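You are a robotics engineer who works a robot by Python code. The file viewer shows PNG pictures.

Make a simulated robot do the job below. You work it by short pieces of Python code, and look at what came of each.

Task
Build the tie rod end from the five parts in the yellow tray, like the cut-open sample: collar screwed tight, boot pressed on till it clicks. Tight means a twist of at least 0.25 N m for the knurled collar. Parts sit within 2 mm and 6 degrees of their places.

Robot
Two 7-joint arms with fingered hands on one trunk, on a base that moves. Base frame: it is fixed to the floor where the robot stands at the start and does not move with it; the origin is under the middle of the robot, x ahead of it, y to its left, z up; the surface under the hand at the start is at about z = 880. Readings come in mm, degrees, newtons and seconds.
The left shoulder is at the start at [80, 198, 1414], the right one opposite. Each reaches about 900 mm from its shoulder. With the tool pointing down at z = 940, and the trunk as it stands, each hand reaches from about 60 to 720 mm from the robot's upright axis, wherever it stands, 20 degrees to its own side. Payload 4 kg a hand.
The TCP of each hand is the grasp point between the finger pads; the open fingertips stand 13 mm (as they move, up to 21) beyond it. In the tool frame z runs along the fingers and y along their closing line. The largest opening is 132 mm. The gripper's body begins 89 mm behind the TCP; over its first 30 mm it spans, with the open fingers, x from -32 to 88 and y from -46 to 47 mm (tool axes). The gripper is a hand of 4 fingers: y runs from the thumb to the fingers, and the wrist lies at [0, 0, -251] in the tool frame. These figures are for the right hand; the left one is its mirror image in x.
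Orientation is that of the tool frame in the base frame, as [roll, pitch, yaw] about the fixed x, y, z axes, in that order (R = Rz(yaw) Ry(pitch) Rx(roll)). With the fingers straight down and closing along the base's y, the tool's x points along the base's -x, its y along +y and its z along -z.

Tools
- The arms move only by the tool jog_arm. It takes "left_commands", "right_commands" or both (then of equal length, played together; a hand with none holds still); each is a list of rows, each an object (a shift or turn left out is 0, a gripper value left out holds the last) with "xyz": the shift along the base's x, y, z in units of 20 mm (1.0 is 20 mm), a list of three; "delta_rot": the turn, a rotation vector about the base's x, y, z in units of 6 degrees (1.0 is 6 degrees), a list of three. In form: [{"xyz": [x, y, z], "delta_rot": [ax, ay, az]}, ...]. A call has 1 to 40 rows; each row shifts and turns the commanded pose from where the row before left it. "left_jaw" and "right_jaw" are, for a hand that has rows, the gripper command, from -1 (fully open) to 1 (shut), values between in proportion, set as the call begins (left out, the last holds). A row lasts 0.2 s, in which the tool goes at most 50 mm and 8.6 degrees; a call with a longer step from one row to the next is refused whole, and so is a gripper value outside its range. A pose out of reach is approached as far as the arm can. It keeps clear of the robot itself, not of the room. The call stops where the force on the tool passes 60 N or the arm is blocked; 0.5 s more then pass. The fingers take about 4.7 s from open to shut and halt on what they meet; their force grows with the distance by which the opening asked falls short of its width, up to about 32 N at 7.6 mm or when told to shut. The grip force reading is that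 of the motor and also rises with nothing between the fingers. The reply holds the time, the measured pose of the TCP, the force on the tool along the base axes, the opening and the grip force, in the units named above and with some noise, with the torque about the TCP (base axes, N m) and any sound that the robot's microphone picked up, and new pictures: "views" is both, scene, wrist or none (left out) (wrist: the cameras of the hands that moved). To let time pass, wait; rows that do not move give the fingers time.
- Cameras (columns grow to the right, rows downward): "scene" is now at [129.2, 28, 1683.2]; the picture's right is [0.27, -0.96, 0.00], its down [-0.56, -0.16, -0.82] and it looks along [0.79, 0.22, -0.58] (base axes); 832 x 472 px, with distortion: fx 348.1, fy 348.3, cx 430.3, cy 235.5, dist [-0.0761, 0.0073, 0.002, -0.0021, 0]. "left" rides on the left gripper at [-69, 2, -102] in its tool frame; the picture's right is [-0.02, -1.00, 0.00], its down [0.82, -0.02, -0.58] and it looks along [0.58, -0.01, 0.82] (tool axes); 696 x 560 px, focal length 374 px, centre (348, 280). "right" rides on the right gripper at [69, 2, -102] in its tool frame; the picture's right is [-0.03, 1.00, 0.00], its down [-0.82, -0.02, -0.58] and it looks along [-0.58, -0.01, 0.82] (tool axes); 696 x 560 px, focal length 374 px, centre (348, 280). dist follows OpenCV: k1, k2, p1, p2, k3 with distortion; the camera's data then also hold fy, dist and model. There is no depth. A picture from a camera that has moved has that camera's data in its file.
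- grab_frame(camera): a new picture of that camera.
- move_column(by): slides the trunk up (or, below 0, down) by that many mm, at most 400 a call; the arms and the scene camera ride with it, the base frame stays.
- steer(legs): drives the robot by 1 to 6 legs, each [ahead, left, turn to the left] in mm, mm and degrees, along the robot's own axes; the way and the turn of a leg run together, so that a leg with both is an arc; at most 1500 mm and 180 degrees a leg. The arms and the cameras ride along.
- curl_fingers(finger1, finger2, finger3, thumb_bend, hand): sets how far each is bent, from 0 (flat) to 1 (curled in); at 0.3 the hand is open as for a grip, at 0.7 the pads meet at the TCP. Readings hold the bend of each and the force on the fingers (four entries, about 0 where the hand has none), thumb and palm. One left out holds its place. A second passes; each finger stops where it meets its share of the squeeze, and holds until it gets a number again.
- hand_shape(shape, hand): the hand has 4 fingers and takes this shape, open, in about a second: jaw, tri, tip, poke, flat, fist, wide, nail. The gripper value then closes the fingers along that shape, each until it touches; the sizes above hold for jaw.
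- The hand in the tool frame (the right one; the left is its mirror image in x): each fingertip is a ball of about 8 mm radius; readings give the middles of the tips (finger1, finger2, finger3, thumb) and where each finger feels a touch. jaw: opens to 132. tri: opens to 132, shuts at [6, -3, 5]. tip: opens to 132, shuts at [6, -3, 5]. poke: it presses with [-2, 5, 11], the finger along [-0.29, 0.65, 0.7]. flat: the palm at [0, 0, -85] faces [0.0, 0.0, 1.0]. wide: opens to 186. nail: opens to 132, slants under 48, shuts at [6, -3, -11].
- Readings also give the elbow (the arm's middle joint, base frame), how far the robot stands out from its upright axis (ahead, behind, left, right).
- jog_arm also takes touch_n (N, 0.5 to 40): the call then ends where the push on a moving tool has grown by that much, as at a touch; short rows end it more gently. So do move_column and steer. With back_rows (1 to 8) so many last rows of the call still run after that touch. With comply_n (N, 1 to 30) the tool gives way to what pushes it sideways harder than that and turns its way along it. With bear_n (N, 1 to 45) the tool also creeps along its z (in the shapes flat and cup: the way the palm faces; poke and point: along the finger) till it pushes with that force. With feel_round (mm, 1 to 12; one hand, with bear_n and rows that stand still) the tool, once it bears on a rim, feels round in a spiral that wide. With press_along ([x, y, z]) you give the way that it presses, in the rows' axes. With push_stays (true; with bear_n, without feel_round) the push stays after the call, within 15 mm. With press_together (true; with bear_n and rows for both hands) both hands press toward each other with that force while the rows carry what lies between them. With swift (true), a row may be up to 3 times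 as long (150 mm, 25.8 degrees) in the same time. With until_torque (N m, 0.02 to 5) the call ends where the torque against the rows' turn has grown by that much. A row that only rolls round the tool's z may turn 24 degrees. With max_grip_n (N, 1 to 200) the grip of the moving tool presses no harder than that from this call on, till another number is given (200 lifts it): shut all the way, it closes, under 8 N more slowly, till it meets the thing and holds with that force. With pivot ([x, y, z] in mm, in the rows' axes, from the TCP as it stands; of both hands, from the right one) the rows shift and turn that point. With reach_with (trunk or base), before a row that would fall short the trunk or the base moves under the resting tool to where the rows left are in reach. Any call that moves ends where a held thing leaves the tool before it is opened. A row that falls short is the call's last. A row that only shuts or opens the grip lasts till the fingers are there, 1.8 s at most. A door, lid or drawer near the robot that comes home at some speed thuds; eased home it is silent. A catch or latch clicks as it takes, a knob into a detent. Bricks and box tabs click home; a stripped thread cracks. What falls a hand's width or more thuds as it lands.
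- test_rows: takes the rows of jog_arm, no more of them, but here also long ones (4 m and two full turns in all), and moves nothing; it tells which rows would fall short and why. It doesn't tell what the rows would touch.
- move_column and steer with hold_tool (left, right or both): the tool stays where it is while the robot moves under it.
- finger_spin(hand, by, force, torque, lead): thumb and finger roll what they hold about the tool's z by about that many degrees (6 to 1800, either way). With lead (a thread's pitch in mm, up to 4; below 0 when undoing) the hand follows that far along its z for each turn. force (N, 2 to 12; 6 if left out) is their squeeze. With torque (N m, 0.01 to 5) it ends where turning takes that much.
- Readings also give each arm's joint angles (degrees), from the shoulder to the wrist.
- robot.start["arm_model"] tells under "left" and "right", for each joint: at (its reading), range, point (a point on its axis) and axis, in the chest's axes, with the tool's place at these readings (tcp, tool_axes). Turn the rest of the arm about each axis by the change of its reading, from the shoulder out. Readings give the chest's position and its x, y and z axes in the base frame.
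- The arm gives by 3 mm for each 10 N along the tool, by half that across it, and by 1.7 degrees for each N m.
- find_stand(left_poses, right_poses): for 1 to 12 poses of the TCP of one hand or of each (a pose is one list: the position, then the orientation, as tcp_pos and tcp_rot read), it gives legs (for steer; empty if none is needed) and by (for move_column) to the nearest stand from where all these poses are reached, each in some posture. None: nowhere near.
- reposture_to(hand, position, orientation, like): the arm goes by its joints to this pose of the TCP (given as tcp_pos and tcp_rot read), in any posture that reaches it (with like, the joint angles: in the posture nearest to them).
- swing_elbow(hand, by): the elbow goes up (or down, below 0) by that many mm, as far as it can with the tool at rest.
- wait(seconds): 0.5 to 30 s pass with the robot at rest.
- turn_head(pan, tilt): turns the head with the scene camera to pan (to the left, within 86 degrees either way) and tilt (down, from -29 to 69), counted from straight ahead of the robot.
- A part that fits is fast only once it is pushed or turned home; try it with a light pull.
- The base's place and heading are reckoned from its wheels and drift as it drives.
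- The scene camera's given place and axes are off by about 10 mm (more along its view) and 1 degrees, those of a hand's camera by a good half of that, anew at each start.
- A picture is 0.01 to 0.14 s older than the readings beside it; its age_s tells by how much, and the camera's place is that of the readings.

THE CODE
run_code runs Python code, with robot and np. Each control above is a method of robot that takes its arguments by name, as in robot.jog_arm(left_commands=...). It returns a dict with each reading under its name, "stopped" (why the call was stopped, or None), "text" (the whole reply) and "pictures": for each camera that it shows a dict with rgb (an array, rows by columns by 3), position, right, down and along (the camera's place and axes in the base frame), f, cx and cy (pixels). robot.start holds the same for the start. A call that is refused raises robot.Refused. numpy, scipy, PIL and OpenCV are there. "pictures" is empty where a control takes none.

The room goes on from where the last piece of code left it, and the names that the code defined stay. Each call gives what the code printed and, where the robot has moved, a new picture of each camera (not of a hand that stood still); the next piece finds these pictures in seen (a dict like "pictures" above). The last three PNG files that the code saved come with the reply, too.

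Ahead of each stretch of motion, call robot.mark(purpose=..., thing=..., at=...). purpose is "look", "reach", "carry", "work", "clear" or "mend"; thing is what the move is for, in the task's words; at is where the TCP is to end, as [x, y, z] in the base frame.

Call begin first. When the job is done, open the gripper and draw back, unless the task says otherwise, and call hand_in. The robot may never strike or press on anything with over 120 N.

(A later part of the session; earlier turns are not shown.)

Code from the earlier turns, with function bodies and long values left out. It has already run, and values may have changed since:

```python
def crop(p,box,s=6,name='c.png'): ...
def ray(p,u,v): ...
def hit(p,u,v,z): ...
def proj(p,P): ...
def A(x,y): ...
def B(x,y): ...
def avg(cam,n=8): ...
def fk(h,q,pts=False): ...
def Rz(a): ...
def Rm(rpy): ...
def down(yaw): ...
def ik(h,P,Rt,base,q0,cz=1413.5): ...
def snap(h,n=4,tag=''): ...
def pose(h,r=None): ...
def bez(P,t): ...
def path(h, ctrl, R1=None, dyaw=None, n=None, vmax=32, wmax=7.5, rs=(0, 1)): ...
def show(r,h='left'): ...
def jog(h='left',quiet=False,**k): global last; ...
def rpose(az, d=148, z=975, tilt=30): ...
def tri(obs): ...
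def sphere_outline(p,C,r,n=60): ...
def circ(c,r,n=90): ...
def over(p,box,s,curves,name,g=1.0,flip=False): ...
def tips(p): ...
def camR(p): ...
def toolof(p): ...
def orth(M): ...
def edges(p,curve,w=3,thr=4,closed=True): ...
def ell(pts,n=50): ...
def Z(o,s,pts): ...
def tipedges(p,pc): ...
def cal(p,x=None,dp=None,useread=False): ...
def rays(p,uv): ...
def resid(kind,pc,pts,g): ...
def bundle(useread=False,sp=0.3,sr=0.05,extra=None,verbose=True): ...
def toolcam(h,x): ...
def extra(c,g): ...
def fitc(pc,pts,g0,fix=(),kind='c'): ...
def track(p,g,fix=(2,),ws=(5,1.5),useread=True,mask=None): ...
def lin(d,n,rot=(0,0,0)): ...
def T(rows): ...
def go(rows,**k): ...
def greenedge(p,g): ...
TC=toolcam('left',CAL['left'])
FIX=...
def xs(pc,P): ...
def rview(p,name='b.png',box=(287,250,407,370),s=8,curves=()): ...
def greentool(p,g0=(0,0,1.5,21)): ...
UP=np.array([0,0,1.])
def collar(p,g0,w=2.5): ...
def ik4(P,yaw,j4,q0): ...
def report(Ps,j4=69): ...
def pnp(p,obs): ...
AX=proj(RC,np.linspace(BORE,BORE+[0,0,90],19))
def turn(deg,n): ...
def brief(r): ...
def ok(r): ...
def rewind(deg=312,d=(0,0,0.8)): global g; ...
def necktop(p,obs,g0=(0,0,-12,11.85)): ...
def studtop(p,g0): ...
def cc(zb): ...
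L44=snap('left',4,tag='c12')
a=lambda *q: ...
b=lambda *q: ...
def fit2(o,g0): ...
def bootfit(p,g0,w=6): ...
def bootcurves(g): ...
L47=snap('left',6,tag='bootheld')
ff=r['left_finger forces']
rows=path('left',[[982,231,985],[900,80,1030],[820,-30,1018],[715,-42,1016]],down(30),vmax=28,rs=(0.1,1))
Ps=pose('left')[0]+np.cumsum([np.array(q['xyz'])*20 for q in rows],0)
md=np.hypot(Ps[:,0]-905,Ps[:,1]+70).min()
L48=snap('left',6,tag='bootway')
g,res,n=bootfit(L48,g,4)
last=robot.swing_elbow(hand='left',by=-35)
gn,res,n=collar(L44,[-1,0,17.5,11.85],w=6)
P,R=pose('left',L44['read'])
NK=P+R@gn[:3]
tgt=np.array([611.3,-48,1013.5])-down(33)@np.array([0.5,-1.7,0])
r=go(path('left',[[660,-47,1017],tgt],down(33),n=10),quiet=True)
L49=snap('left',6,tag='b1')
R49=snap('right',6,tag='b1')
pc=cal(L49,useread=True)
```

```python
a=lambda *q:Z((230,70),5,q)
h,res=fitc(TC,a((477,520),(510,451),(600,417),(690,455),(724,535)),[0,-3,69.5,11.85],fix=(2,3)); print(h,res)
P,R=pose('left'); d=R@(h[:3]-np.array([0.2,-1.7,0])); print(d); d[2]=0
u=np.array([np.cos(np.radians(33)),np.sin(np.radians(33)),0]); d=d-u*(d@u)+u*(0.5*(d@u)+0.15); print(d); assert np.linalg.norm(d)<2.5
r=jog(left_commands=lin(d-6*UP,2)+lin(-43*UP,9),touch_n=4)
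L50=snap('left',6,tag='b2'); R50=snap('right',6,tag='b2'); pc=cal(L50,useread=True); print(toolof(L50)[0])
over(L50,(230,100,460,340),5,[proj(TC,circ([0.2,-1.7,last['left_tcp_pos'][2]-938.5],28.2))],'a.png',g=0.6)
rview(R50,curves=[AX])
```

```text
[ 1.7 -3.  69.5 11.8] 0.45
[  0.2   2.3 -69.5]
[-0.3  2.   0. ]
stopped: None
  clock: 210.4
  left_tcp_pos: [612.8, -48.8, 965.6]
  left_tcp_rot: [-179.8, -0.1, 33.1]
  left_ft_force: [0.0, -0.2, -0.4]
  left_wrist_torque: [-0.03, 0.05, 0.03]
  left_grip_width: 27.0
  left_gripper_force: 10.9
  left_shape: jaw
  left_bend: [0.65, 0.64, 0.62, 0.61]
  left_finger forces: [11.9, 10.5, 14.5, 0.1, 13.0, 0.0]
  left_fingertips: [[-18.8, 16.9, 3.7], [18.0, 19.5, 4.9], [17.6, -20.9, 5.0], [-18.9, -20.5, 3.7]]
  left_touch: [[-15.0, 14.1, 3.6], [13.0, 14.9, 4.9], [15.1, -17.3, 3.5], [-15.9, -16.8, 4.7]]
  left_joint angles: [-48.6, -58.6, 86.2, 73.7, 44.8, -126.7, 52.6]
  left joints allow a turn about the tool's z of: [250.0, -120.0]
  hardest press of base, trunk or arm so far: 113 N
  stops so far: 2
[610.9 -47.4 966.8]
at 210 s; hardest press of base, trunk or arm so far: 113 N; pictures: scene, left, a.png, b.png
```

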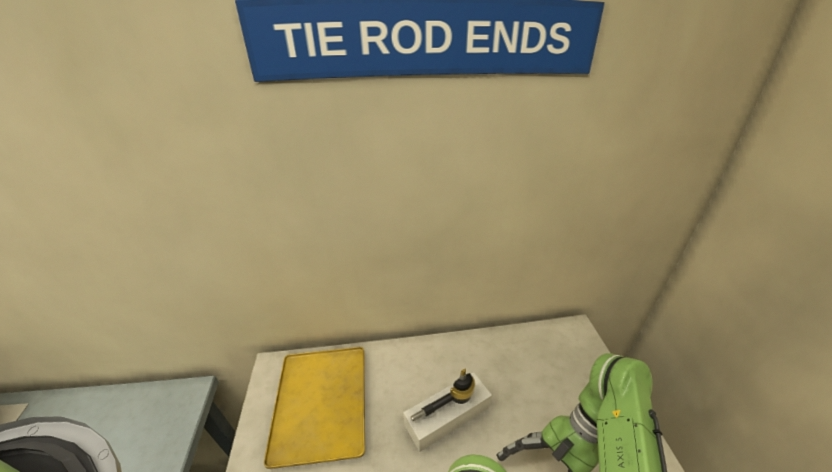

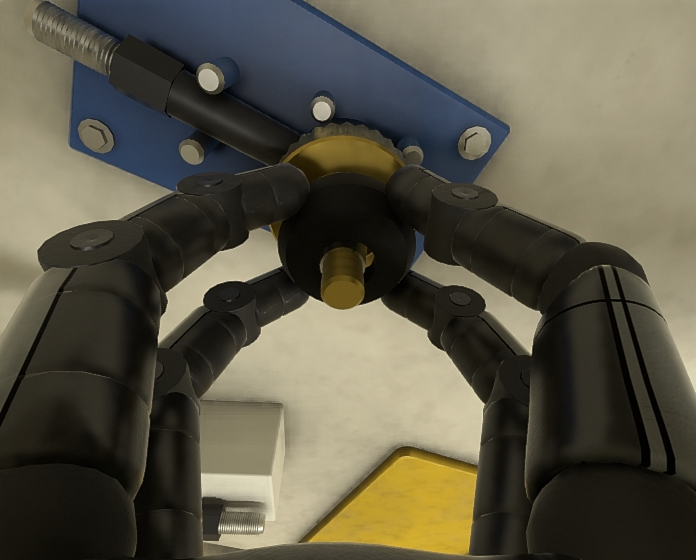

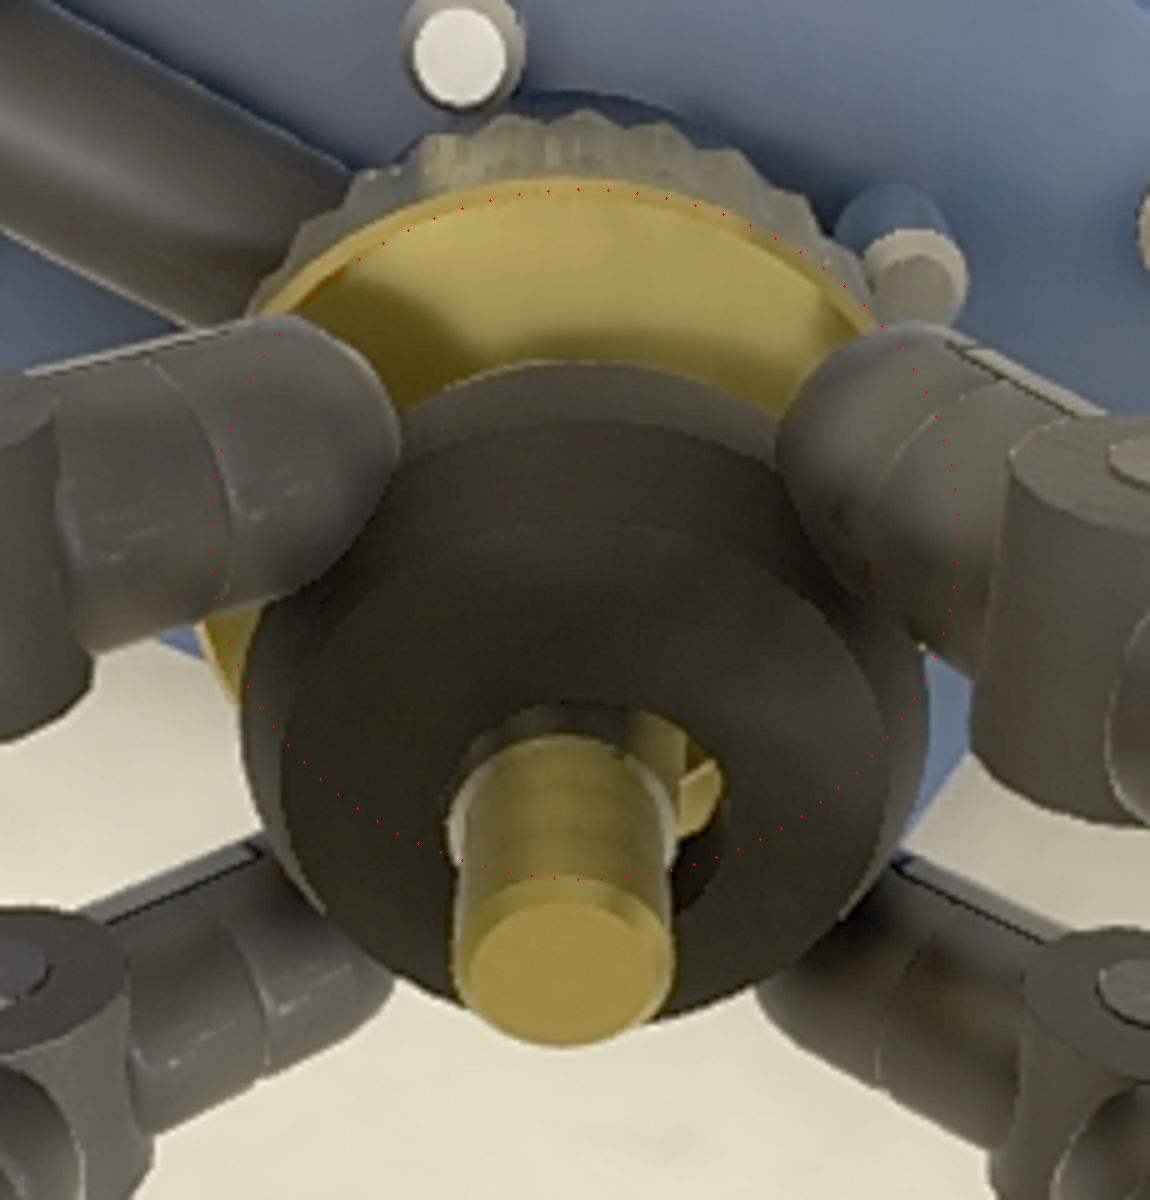

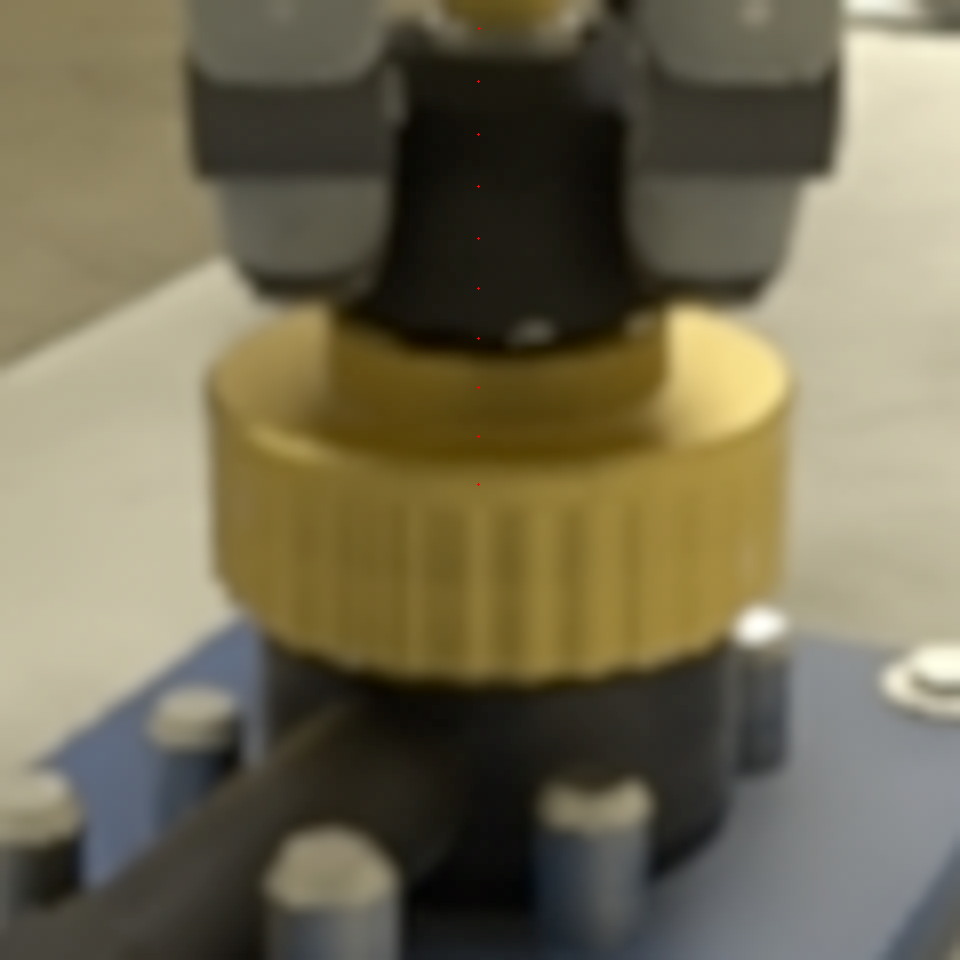

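```python
v=np.array([u[1],-u[0],0])
r=jog(left_commands=lin(1.15*v-0.5*u-1.5*UP,2)+lin(-10*UP,8),touch_n=5,max_grip_n=26)
L51=snap('left',6,tag='b3'); R51=snap('right',6,tag='b3'); print(toolof(L51)[0])
over(L51,(230,100,460,340),5,bootcurves(np.array([0.2,-1.7,-7.4,8.8])),'a.png',g=0.6)
rview(R51,curves=[AX])
```

```text
stopped: None
  clock: 212.9
  left_tcp_pos: [612.4, -49.4, 955.5]
  left_tcp_rot: [-179.9, -0.2, 33.0]
  left_ft_force: [0.3, -0.7, 4.2]
  left_wrist_torque: [0.02, 0.02, 0.03]
  left_grip_width: 26.6
  left_gripper_force: 26.0
  left_shape: jaw
  left_bend: [0.65, 0.64, 0.63, 0.62]
  left_finger forces: [23.7, 21.9, 25.3, 0.1, 23.6, 0.0]
  left_fingertips: [[-18.8, 16.9, 3.7], [18.0, 17.7, 3.7], [17.4, -21.2, 4.1], [-19.2, -18.6, 3.6]]
  left_touch: [[-15.6, 13.8, 4.1], [15.0, 15.6, 3.8], [15.3, -17.4, 3.5], [-14.9, -15.9, 3.4]]
  left_joint angles: [-48.7, -56.9, 83.6, 74.5, 44.6, -126.5, 52.6]
  left joints allow a turn about the tool's z of: [250.0, -120.0]
  hardest press of base, trunk or arm so far: 113 N
  stops so far: 2
[612.4 -47.7 956.6]
at 213 s; hardest press of base, trunk or arm so far: 113 N; pictures: scene, left, a.png, b.png
```

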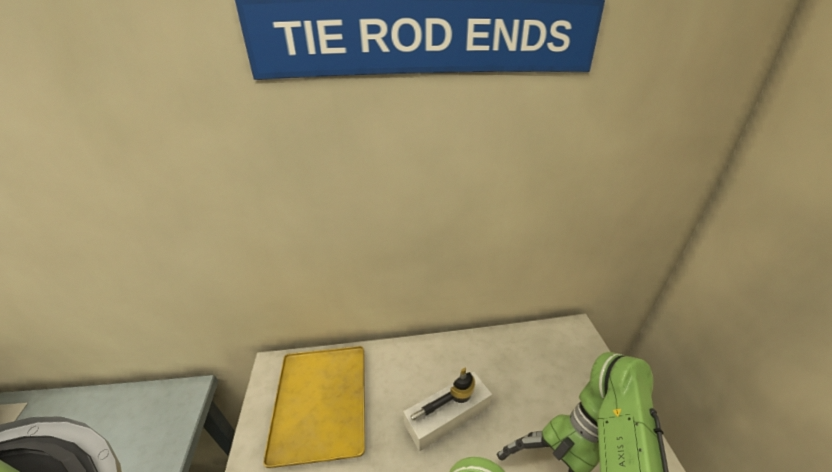

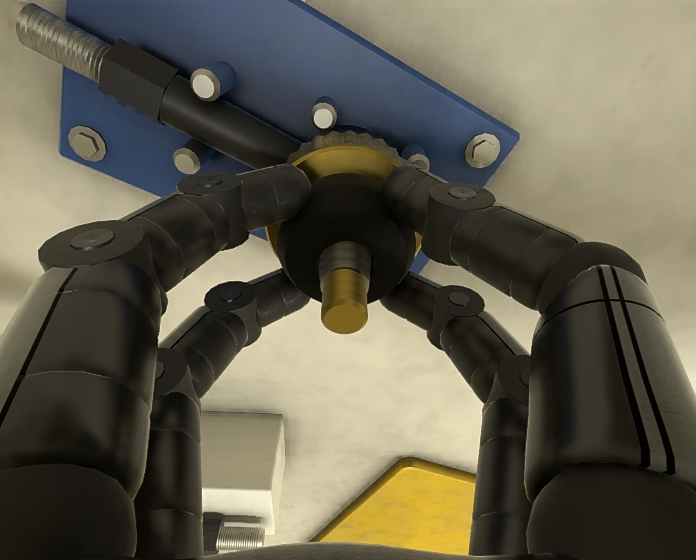

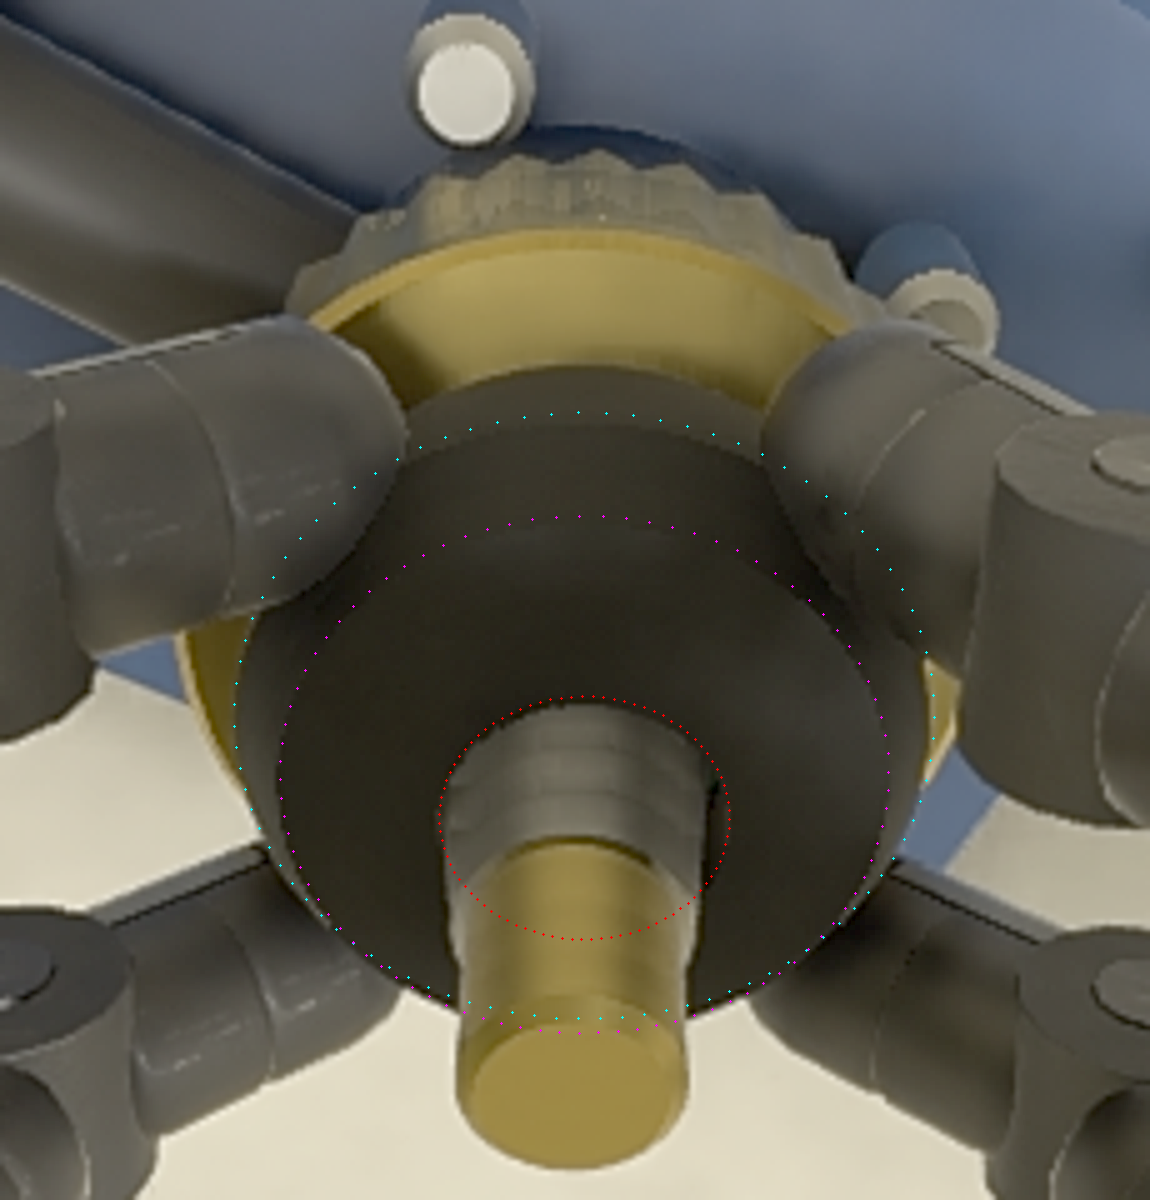

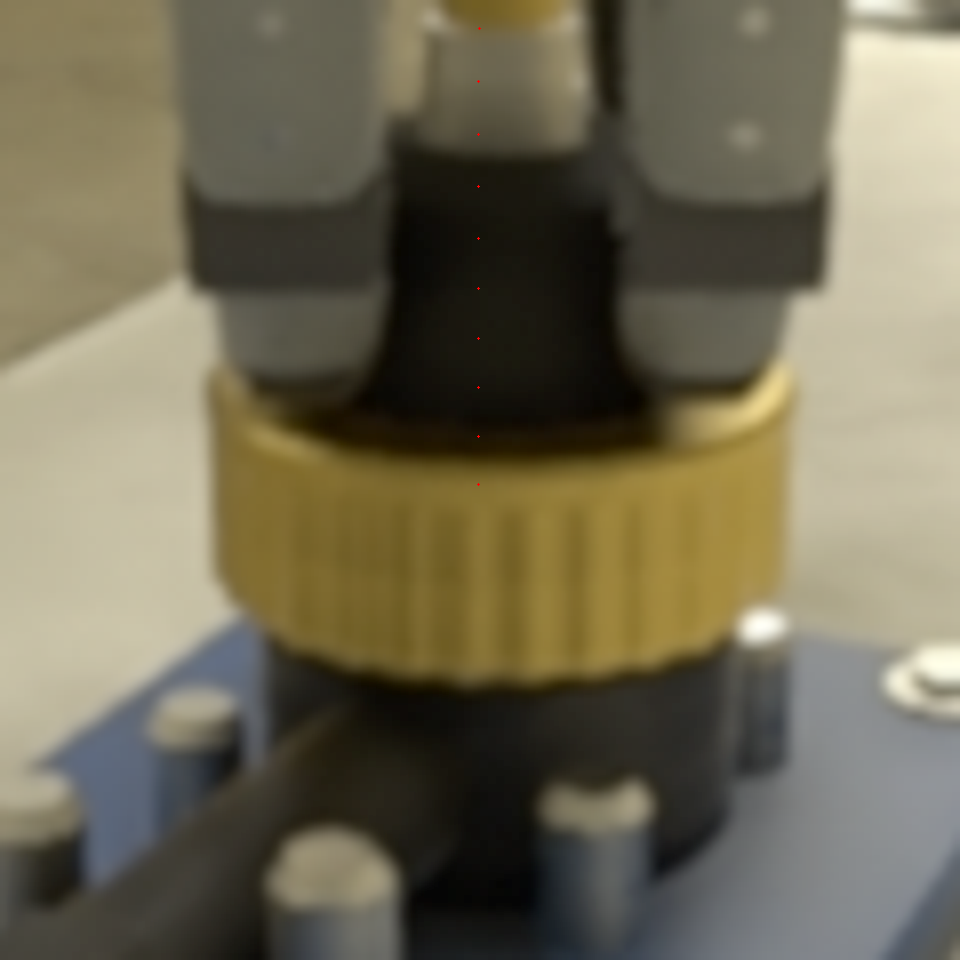

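```python
robot.mark(purpose='work',thing='boot',at=[612.4,-49.4,953.5])
r=jog(left_commands=lin([0,0,0],7),bear_n=20)
L52=snap('left',6,tag='b4'); R52=snap('right',6,tag='b4'); print(toolof(L52)[0])
over(L52,(230,100,460,360),4,bootcurves(np.array([0.2,-1.7,-7.4,8.8])),'a.png',g=0.6)
rview(R52,curves=[AX])
```

```text
stopped: None
  clock: 214.5
  left_tcp_pos: [612.4, -49.1, 954.4]
  left_tcp_rot: [179.6, -0.4, 33.0]
  left_ft_force: [1.0, 3.5, 20.2]
  left_mean force: [-0.2, 2.16, 16.49]
  left_wrist_torque: [0.11, -0.06, -0.06]
  left_grip_width: 27.6
  left_gripper_force: 25.9
  left_shape: jaw
  left_bend: [0.66, 0.65, 0.63, 0.62]
  left_finger forces: [30.0, 27.2, 31.4, 0.0, 24.3, 0.1]
  left_fingertips: [[-18.7, 17.3, 2.6], [18.4, 16.5, 3.1], [17.4, -21.2, 4.1], [-19.3, -17.7, 2.9]]
  left_touch: [[-15.4, 12.7, 3.3], [14.7, 14.1, 3.2], [16.3, -17.4, 3.8], [-17.3, -14.9, 2.7]]
  left_joint angles: [-48.8, -56.4, 83.1, 74.3, 44.0, -125.9, 52.0]
  left joints allow a turn about the tool's z of: [250.0, -120.0]
  heard: snap
  hardest press of base, trunk or arm so far: 113 N
  stops so far: 2
[612.2 -48.1 954.2]
at 215 s; hardest press of base, trunk or arm so far: 113 N; pictures: scene, a.png, b.png
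```

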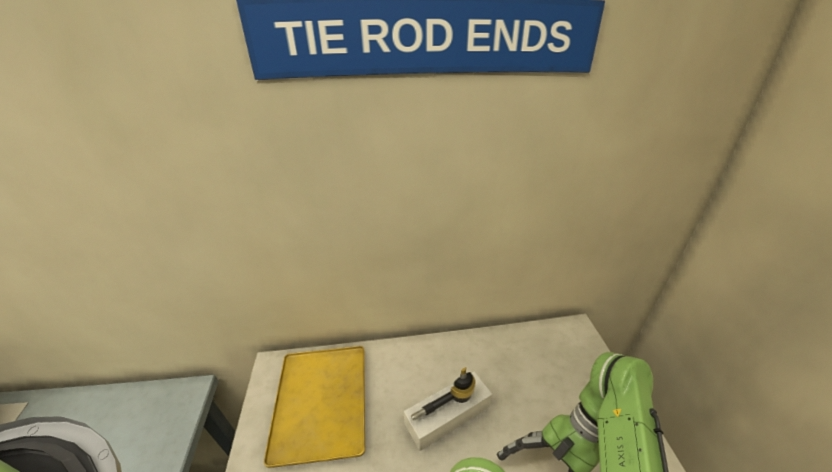

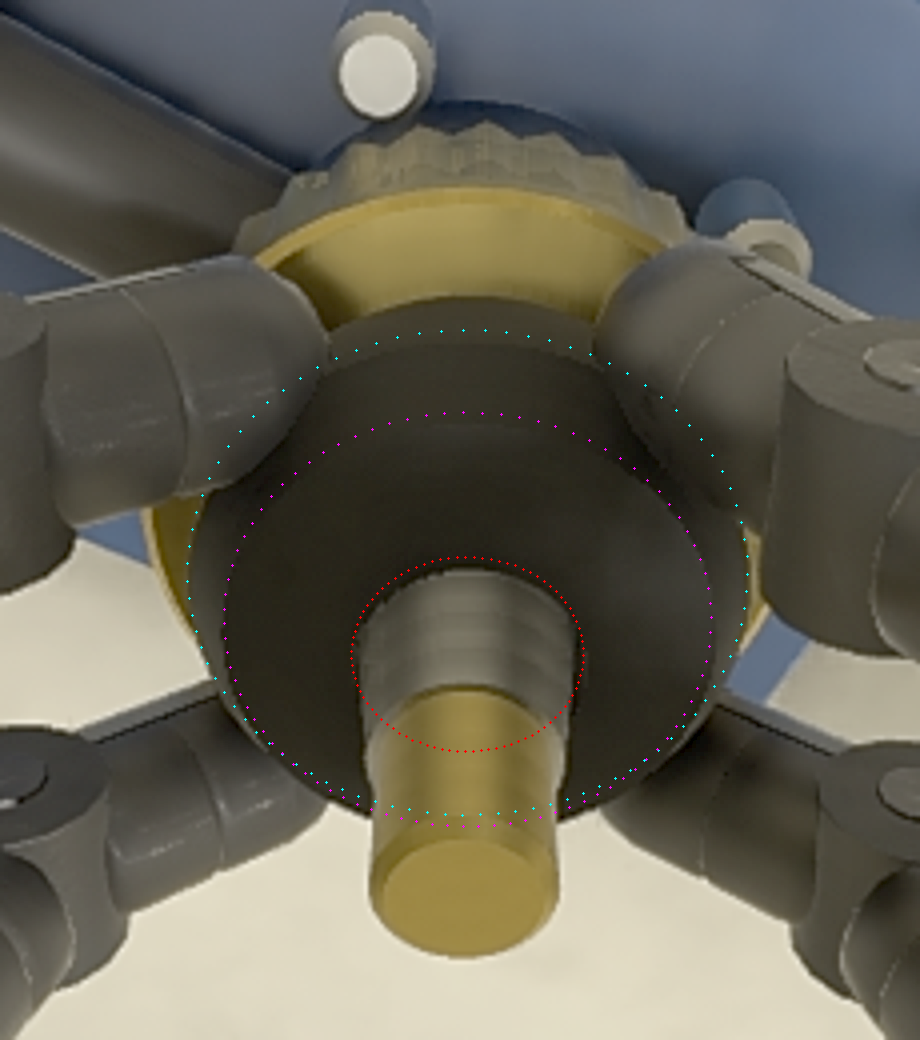

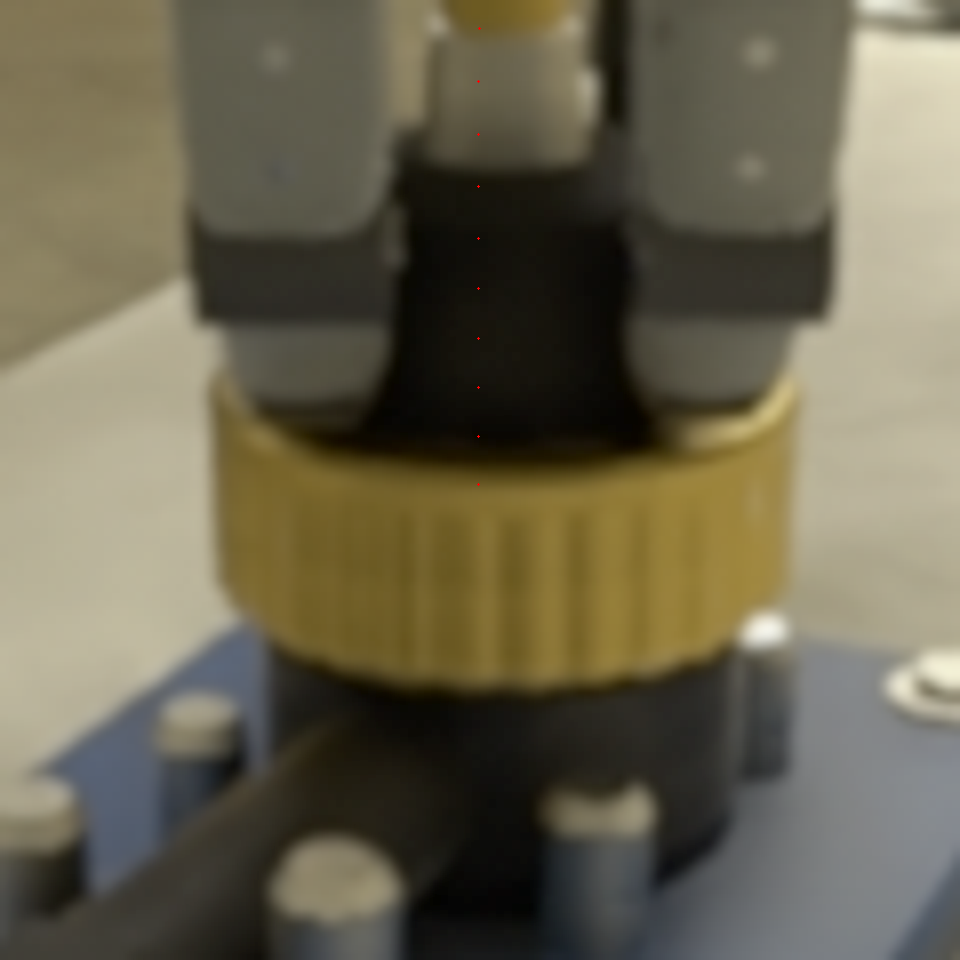

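```python
robot.mark(purpose='work',thing='boot (light pull check)',at=[612.4,-49.1,956])
step=1.2
for i in range(4):
    r=jog(left_commands=lin(step*UP,2)+lin([0,0,0],2),quiet=True); brief(r); F=r['left_ft_force'][2]; print(step,r.get('left_mean force'))
    if F<-2.2 or r['left_tcp_pos'][2]>958.5: break
    step=float(np.clip((F+3)*0.33,0.6,7))
L53=snap('left',6,tag='b5'); R53=snap('right',6,tag='b5'); print(toolof(L53)[0])
rview(R53,curves=[AX])
```

```text
None 215.4 [612.4, -49.2, 954.5] [179.7, -0.4, 33.0] F [1.3, 1.8, 16.6] T [0.1, -0.01, -0.07] w 27.6 [30.2, 27.2, 31.0, 0.1, 24.5, 0.1] [-48.8, -55.5, 81.8, 76.0, 45.3, -128.1, 53.5]
1.2 [0.9, 2.13, 16.69]
None 216.3 [612.8, -49.0, 954.0] [-179.9, -0.5, 33.0] F [1.9, -2.2, 1.9] T [-0.01, -0.09, -0.02] w 27.5 [31.1, 27.8, 28.4, 0.1, 23.0, 0.0] [-48.8, -56.0, 82.2, 76.2, 45.5, -128.2, 53.7]
6.468000000000001 [2.63, -2.75, 2.9]
None 217.2 [612.6, -48.9, 954.1] [-179.8, -0.5, 33.1] F [2.6, -1.6, -0.1] T [0.04, -0.05, 0.02] w 27.5 [30.3, 27.7, 28.6, 0.0, 23.1, 0.1] [-48.9, -56.0, 82.3, 76.1, 45.5, -128.3, 53.9]
1.6170000000000002 [2.42, -1.53, -0.21]
None 218.1 [611.6, -48.7, 954.4] [-179.8, -0.3, 33.1] F [3.2, -0.1, -2.8] T [0.04, -0.12, 0.07] w 27.6 [29.2, 27.6, 28.6, 0.1, 23.4, 0.0] [-49.1, -56.0, 82.4, 75.9, 45.6, -128.4, 54.2]
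0.957 [2.21, 0.99, -2.13]
[610.8 -48.2 955. ]
at 218 s; hardest press of base, trunk or arm so far: 113 N; pictures: scene, b.png
```

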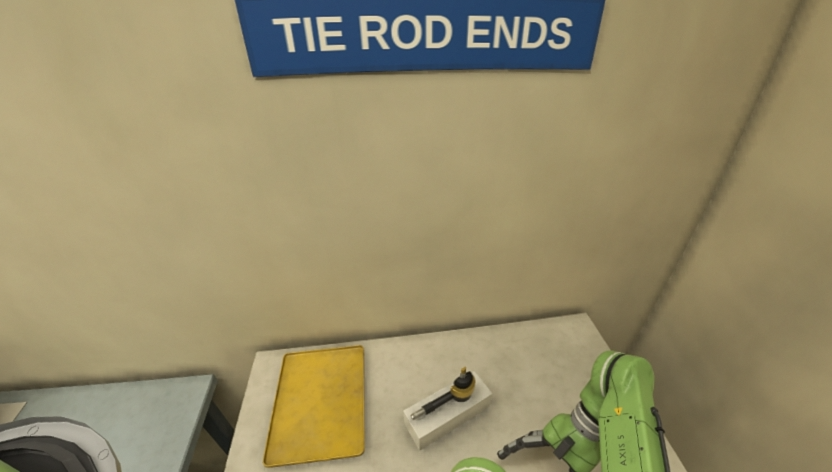

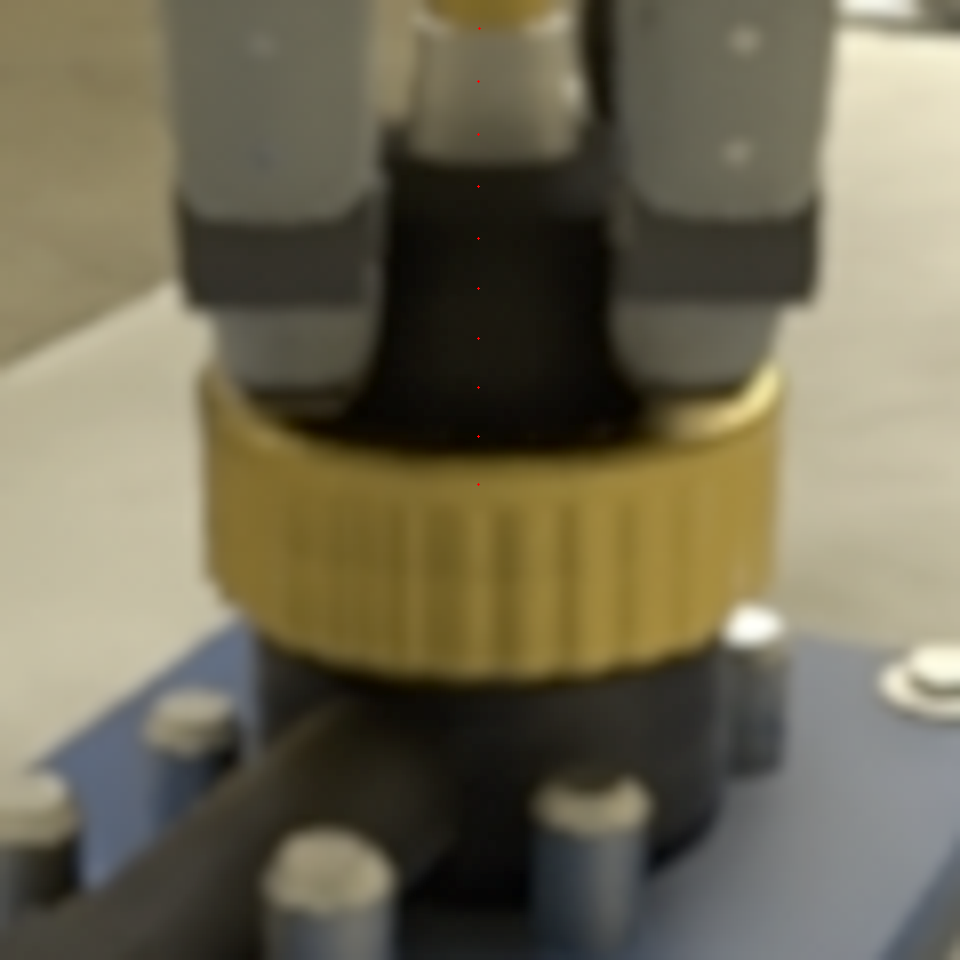

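```python
robot.mark(purpose='clear',thing='tie rod end',at=[755,-22,1010])
r=jog(left_commands=lin([0,0,0],1),left_jaw=-0.2,quiet=True); brief(r)
L54=snap('left',6,tag='b6'); R54=snap('right',6,tag='b6')
over(L54,(220,100,470,370),4,[],'a.png',g=0.6)
rview(R54,curves=[AX])
```

```text
None 219.7 [610.8, -49.7, 955.7] [-179.8, 0.0, 33.1] F [0.1, -0.2, 0.2] T [0.04, 0.0, -0.03] w 78.3 [0.0, 0.0, 0.1, 0.1, 0.0, 0.0] [-48.9, -56.0, 82.4, 75.9, 45.8, -128.4, 54.0]
at 220 s; hardest press of base, trunk or arm so far: 113 N; pictures: scene, left, a.png, b.png
```

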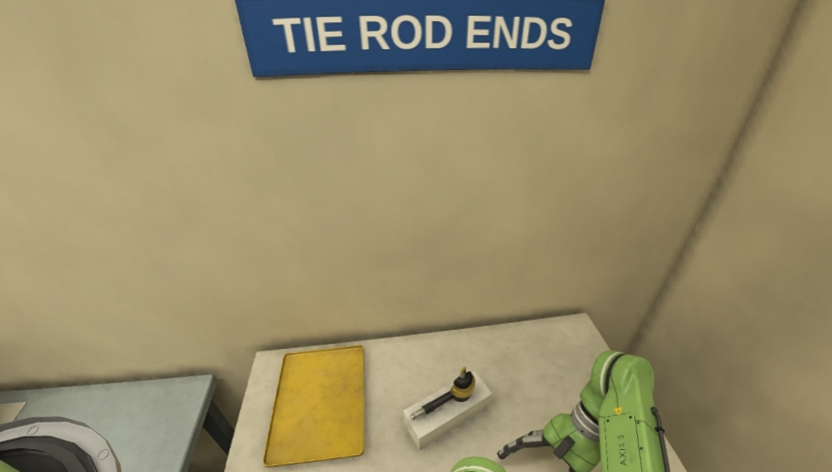

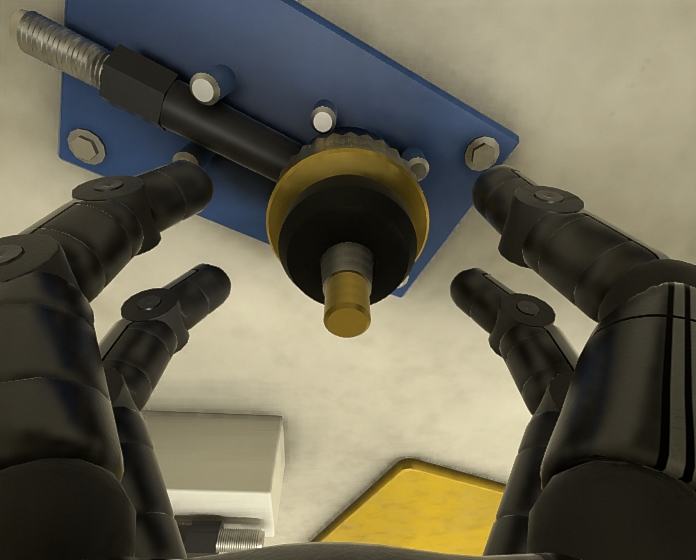

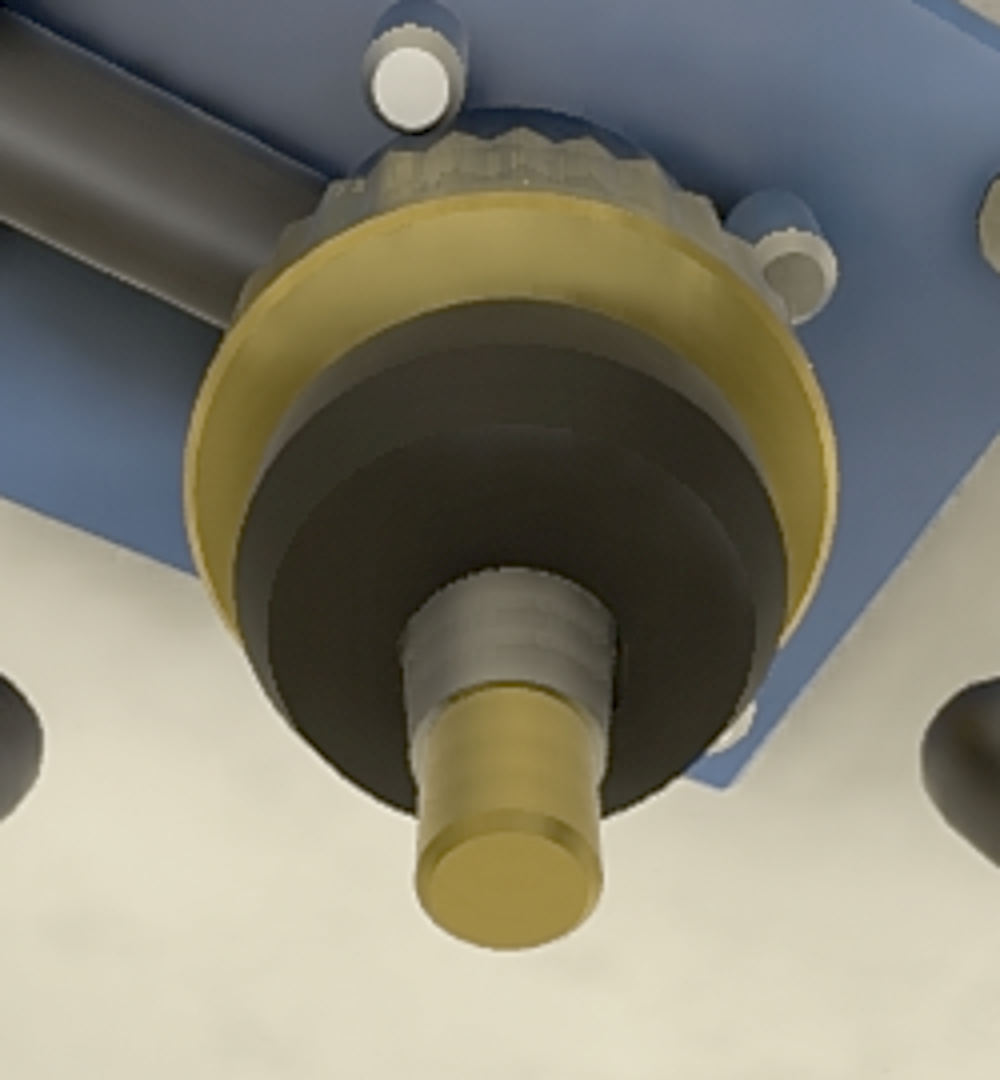

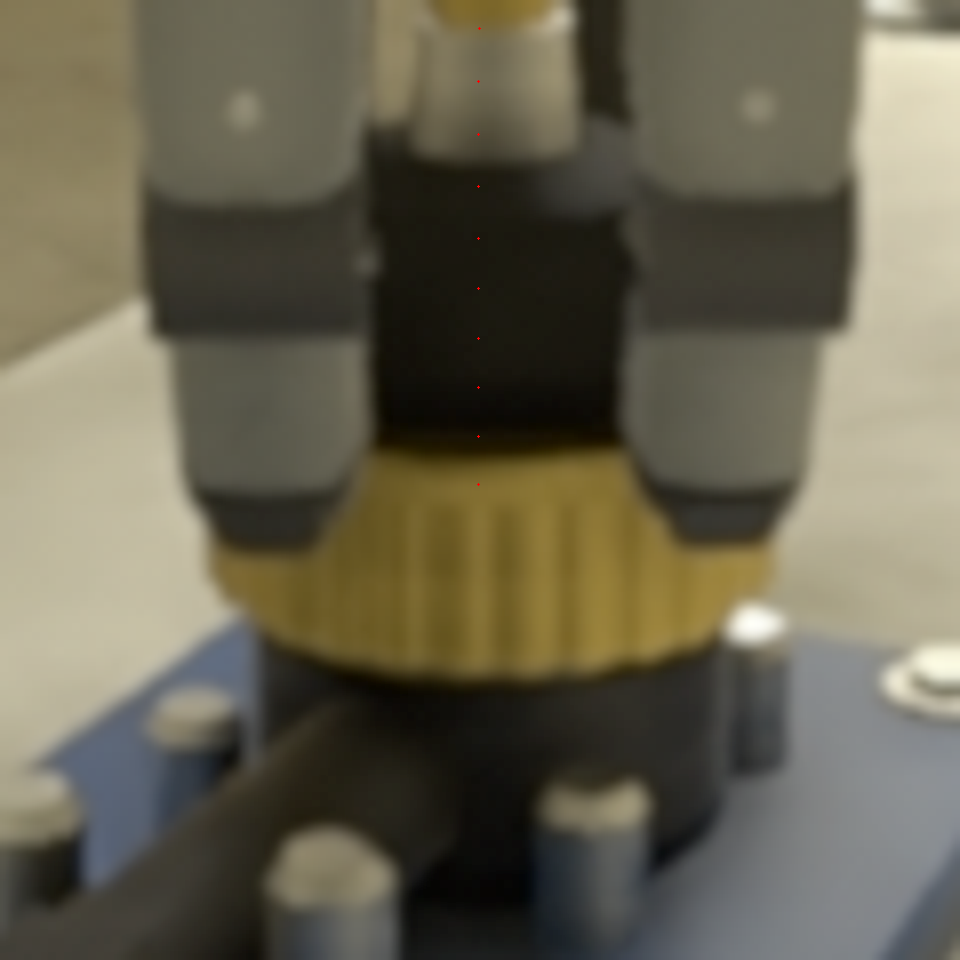

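```python
a=lambda *q:Z((220,100),4,q)
print('collar shoulder',fitc(TC,a((195,490),(515,209),(827,495),(290,287),(738,292),(225,605),(800,605)),[0,-2,16,28.2],fix=(3,)))
print('boot cyl top',fitc(TC,a((233,595),(512,343),(789,598),(320,412),(705,415),(262,695),(762,698)),[0,-2,1,22.4],fix=(3,)))
print('stud top',hit(TC,*a((510,892))[0],-32.5))
r=go(path('left',[[645,-35,1000],[760,-22,1008]],vmax=22),left_jaw=-1,quiet=True); brief(r)
R55=snap('right',10,tag='final'); RC=cal(R55,useread=True)
C=np.array([610.3,-47.3,0])
rview(R55,box=(277,250,417,400),s=7,curves=[proj(RC,circ(C+[0,0,920],29)),proj(RC,circ(C+[0,0,939.7],28.2)),proj(RC,circ(C+[0,0,960.3],18.8)),proj(RC,circ(C+[0,0,988],5,20))])
```

```text
collar shoulder (array([ 1.8, -2.1, 17.2, 28.2]), 0.72)
boot cyl top (array([ 1. , -2. ,  0.7, 22.4]), 1.11)
stud top [  1.3  -1.9 -32.5]
None 222.3 [761.4, -20.2, 1008.5] [-179.7, 0.1, 33.1] F [1.2, 0.3, 0.2] T [-0.02, 0.01, 0.0] w 131.2 [0.1, 0.1, 0.0, 0.0, 0.0, 0.0] [-23.4, -38.6, 87.0, 60.7, 54.4, -140.8, 37.0]
at 222 s; hardest press of base, trunk or arm so far: 113 N; pictures: scene, left, b.png
```

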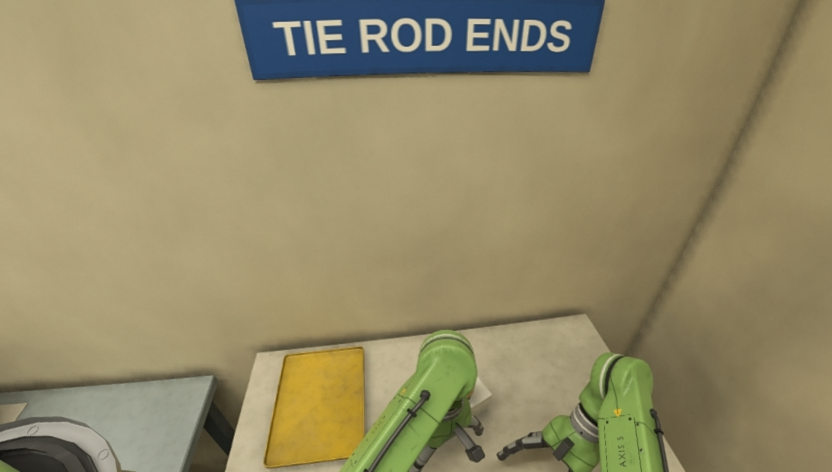

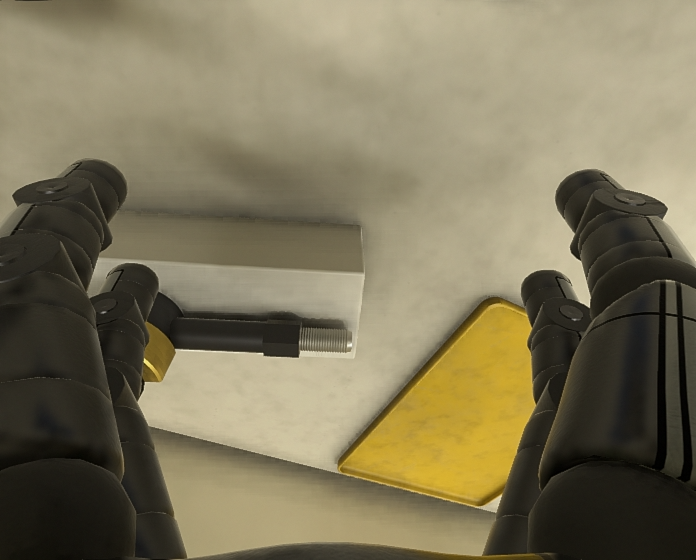

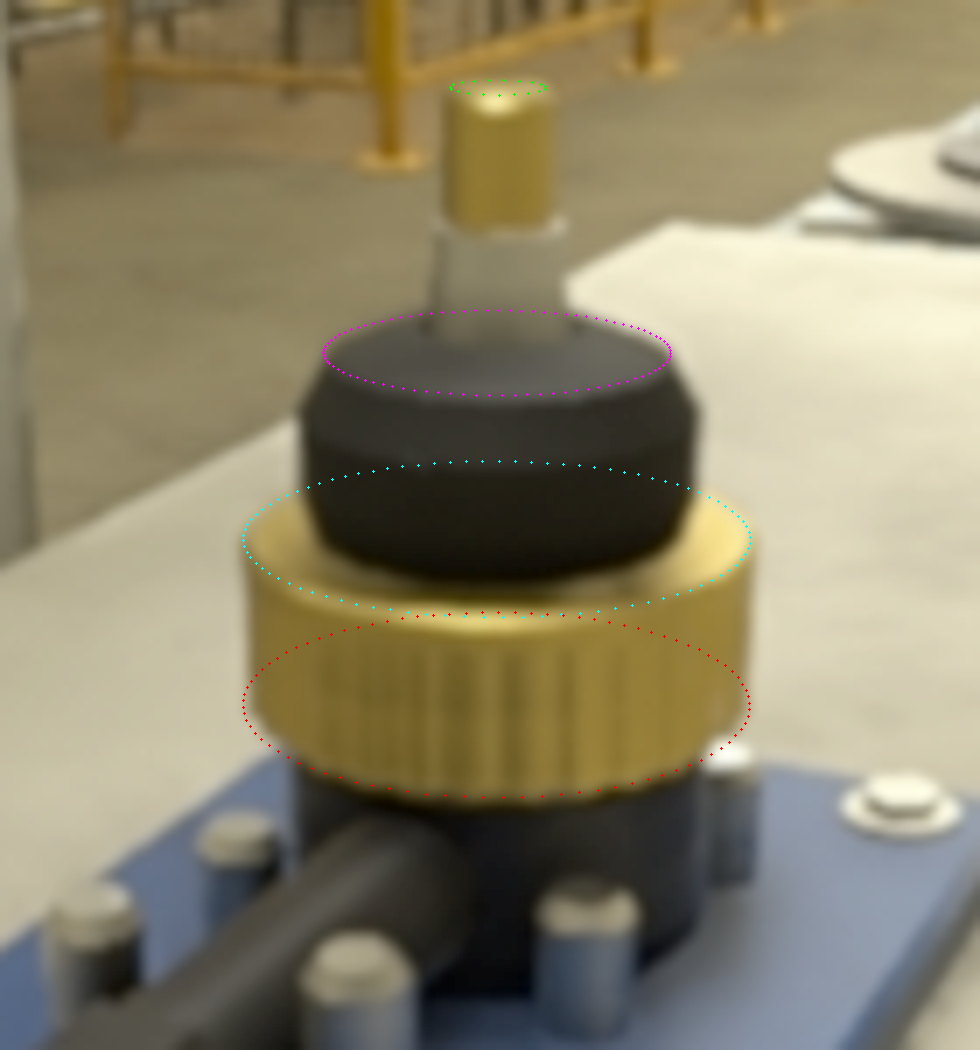

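Request:
hand_in()

```text
Handed in.
```

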